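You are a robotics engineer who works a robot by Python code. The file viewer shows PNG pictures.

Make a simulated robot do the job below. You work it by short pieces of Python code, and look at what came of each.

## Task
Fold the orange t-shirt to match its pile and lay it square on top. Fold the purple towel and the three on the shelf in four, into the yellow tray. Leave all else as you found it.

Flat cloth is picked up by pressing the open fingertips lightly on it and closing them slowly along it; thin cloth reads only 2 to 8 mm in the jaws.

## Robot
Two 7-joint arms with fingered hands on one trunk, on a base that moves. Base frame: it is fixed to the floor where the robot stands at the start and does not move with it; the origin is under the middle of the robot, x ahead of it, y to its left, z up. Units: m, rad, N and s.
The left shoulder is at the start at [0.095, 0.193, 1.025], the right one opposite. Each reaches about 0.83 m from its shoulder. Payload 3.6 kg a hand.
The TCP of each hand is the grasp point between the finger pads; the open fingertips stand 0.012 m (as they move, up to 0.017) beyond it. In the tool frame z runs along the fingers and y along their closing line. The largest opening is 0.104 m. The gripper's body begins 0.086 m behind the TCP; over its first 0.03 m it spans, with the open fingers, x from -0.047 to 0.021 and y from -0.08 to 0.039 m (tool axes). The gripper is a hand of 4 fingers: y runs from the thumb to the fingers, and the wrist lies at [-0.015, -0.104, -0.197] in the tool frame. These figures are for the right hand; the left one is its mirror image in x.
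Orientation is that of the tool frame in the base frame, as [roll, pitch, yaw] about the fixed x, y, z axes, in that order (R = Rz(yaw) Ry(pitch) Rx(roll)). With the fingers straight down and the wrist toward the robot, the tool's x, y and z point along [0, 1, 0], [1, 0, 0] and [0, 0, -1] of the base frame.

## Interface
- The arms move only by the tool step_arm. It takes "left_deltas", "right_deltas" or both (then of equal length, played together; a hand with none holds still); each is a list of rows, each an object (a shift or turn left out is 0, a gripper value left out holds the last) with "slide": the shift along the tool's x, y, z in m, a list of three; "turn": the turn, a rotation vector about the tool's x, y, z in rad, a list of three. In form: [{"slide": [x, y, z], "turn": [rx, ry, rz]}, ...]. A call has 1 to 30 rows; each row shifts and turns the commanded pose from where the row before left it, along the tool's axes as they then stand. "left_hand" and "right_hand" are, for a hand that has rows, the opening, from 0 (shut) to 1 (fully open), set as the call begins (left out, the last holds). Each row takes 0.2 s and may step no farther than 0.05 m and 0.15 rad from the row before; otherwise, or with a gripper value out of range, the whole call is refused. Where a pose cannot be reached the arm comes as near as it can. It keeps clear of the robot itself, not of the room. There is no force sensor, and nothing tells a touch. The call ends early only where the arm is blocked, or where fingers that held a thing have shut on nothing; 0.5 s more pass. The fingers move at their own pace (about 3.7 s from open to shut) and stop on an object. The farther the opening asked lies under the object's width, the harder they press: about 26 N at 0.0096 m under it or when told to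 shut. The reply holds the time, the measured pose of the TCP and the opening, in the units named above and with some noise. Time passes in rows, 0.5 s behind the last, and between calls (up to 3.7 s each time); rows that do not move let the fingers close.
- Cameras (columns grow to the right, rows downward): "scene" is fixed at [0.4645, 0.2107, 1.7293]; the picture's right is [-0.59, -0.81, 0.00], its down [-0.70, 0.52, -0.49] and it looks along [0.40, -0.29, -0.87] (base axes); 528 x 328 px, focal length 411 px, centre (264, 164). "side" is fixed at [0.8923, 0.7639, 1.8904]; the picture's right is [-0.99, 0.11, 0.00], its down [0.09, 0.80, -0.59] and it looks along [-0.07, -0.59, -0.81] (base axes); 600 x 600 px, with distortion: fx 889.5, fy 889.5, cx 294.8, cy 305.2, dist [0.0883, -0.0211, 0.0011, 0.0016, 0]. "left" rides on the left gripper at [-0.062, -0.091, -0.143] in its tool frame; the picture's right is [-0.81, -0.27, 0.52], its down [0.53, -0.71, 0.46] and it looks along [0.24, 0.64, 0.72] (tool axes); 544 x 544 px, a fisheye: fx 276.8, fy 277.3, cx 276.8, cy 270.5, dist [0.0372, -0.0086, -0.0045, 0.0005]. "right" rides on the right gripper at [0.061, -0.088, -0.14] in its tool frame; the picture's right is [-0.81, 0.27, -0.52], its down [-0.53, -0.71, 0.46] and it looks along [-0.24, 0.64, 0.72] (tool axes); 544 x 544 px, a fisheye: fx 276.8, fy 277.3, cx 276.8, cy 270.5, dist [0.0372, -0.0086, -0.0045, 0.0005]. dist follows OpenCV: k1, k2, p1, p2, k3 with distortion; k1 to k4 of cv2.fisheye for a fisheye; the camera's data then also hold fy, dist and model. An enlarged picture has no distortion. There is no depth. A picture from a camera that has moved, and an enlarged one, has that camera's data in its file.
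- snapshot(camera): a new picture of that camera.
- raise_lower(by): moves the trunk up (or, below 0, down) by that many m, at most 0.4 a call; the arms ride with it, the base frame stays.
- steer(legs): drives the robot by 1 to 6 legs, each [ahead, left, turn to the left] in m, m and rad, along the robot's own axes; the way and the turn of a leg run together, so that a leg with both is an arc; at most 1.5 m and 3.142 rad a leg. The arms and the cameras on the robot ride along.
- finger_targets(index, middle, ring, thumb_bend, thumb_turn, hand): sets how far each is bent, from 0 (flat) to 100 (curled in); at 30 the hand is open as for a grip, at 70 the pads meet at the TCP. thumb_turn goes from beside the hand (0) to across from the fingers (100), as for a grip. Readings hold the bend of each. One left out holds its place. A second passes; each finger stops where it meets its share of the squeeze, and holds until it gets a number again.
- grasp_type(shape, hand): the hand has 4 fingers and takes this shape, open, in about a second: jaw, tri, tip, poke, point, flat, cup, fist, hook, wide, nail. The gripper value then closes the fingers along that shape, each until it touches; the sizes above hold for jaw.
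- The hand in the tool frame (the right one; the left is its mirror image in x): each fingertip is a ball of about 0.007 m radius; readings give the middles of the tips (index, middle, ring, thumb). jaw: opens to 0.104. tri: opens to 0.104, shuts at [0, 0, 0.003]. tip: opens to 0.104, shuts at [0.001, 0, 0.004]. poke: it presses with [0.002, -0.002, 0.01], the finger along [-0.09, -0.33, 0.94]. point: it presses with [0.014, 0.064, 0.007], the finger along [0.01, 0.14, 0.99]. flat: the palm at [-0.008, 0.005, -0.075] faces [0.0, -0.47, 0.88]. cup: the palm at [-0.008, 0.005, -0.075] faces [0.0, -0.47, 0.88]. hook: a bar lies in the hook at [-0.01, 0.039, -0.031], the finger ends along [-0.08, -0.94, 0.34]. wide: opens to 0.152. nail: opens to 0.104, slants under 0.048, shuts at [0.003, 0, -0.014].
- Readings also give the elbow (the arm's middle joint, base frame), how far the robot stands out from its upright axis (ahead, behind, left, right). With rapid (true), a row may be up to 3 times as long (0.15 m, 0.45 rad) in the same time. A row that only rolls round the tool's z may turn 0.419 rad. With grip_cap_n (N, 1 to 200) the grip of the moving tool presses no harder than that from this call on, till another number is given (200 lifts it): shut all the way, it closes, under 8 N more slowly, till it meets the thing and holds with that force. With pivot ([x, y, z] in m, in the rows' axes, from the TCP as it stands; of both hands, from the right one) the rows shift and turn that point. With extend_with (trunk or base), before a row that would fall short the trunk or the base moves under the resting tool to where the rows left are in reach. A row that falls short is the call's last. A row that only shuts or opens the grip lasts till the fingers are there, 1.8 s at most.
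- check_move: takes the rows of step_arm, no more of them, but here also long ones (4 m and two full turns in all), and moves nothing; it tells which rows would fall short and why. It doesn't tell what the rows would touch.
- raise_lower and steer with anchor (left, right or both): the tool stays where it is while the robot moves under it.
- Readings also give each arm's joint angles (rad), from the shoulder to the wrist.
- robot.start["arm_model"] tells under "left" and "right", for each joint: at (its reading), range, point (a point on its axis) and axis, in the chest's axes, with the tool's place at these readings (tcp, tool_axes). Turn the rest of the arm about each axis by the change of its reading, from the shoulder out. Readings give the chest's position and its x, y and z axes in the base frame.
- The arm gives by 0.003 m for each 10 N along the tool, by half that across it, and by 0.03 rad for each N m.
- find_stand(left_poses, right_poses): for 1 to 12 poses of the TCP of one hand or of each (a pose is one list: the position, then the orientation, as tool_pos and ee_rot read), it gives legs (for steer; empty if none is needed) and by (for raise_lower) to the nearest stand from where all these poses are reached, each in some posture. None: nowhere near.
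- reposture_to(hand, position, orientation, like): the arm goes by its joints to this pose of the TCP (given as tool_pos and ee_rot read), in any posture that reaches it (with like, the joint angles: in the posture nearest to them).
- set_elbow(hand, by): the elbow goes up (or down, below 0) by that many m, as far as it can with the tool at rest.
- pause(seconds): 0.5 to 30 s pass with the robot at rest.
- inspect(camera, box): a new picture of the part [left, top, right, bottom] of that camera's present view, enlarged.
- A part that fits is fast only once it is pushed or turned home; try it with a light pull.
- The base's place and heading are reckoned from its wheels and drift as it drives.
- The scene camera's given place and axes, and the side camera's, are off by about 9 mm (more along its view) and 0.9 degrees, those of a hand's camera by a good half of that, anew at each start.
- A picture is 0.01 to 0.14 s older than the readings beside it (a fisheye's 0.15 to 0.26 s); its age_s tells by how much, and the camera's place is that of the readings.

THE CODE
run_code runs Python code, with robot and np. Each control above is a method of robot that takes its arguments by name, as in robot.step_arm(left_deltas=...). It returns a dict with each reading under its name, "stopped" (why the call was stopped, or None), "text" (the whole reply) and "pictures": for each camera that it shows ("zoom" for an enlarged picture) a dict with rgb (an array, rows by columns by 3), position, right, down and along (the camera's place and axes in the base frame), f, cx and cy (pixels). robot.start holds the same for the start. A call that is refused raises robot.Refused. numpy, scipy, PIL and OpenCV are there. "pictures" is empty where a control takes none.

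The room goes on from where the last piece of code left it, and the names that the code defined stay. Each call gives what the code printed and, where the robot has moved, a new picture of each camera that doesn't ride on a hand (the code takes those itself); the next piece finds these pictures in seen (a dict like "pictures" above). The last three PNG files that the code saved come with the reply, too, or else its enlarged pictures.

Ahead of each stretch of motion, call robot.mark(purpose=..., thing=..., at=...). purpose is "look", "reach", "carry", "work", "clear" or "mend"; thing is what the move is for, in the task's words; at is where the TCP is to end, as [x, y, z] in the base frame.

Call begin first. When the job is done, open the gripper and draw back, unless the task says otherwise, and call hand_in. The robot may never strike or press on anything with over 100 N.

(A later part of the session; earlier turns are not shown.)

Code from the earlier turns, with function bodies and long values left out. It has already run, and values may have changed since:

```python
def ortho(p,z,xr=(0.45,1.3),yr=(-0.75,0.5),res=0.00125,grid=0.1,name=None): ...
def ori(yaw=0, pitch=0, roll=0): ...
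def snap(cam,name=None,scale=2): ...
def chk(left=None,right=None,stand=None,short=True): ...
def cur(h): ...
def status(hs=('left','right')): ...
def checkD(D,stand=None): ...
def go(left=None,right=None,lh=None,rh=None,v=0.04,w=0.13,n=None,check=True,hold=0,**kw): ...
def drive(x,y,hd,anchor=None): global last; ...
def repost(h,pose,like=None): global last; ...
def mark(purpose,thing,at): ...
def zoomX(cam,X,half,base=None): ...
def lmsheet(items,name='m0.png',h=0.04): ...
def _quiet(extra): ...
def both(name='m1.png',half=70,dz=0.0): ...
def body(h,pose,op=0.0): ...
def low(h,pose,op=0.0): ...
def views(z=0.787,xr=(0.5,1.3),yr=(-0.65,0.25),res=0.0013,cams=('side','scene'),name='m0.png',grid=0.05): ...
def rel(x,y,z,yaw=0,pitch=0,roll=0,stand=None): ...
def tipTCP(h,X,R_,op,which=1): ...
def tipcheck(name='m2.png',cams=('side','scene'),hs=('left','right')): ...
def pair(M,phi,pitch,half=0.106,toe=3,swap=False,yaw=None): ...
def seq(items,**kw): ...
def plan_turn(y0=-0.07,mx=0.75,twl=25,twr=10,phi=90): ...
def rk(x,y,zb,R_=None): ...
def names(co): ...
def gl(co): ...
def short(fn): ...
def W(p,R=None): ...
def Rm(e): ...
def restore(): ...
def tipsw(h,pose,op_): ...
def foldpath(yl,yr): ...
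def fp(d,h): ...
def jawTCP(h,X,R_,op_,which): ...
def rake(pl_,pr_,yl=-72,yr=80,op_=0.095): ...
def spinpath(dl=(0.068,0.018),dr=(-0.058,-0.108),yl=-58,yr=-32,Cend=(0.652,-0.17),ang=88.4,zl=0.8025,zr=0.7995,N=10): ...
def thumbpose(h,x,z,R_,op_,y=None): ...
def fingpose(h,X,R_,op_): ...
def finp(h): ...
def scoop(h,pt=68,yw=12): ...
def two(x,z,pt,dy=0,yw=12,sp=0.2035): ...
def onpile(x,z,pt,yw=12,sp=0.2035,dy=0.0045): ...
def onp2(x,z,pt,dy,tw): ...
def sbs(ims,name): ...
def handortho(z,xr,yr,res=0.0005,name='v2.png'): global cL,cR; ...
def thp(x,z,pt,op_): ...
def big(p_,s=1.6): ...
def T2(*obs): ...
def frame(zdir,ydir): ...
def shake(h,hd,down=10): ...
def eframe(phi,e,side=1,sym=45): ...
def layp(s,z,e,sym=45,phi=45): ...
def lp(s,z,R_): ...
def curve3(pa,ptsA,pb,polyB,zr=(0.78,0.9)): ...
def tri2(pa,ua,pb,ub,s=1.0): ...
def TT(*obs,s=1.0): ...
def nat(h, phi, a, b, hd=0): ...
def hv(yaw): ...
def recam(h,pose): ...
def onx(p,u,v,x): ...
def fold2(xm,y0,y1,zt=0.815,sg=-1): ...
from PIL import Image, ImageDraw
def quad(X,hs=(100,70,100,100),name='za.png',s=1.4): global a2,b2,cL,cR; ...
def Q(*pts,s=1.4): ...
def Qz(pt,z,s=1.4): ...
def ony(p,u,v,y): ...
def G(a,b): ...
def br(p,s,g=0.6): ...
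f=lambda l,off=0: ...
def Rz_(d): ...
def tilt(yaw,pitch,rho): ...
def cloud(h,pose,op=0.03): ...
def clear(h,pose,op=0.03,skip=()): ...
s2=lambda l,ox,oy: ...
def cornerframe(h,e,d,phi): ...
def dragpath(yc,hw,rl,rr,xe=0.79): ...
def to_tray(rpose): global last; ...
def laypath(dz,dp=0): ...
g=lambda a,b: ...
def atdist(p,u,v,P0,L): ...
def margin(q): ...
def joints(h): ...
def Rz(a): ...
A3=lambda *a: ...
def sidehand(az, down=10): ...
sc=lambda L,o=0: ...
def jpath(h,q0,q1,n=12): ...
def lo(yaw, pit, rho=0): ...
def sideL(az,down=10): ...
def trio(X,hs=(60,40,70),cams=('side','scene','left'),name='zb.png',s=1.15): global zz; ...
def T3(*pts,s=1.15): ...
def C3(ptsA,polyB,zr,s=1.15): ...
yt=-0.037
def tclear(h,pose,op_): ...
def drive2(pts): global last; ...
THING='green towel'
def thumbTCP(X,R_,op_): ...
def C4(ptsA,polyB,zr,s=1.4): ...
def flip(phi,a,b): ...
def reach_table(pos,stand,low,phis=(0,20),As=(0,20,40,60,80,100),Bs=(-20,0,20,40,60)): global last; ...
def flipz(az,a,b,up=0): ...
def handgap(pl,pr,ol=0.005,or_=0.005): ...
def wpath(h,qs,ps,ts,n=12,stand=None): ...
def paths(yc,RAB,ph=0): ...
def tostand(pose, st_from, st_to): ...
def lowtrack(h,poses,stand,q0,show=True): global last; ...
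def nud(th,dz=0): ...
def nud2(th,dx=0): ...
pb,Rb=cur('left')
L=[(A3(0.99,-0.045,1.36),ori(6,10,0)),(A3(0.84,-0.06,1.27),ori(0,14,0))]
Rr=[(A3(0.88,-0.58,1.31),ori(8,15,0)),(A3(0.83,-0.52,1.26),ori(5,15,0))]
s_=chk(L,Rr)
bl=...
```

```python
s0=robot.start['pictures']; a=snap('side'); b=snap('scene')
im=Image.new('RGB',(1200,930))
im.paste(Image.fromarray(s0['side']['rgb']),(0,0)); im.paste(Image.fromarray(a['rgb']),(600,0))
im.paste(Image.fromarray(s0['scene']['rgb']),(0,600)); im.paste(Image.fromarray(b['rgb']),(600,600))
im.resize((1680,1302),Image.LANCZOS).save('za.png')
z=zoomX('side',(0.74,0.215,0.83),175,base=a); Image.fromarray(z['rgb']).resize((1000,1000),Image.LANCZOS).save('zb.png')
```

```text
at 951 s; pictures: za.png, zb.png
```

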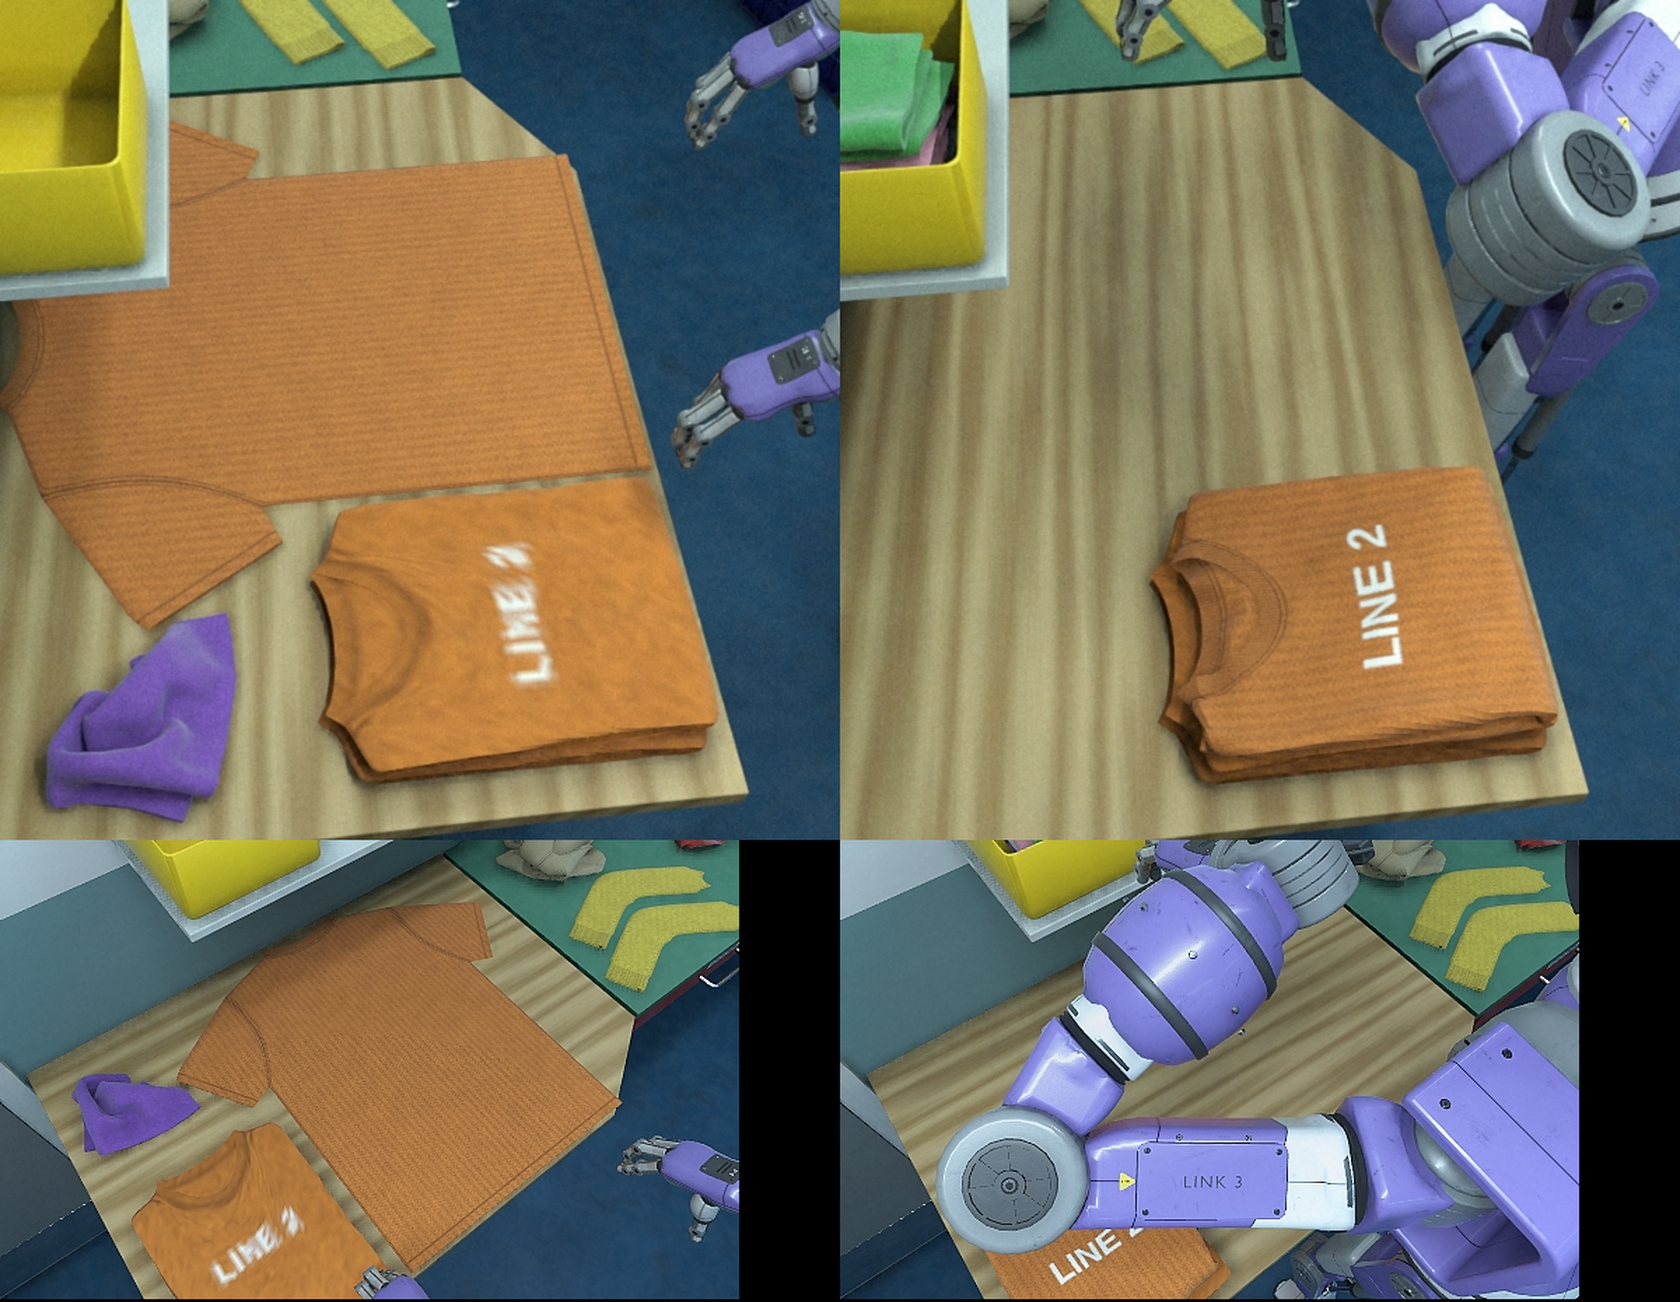

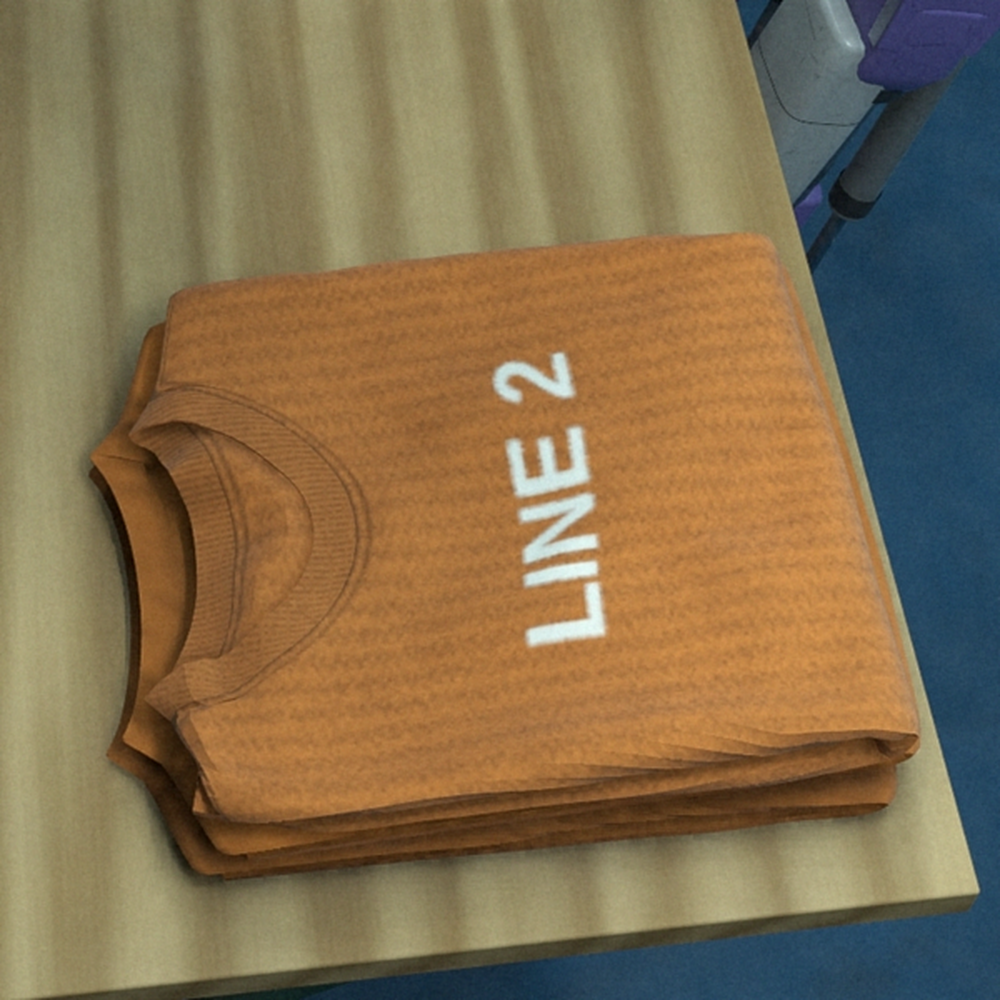

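Request:
hand_in()

```text
Handed in.
```

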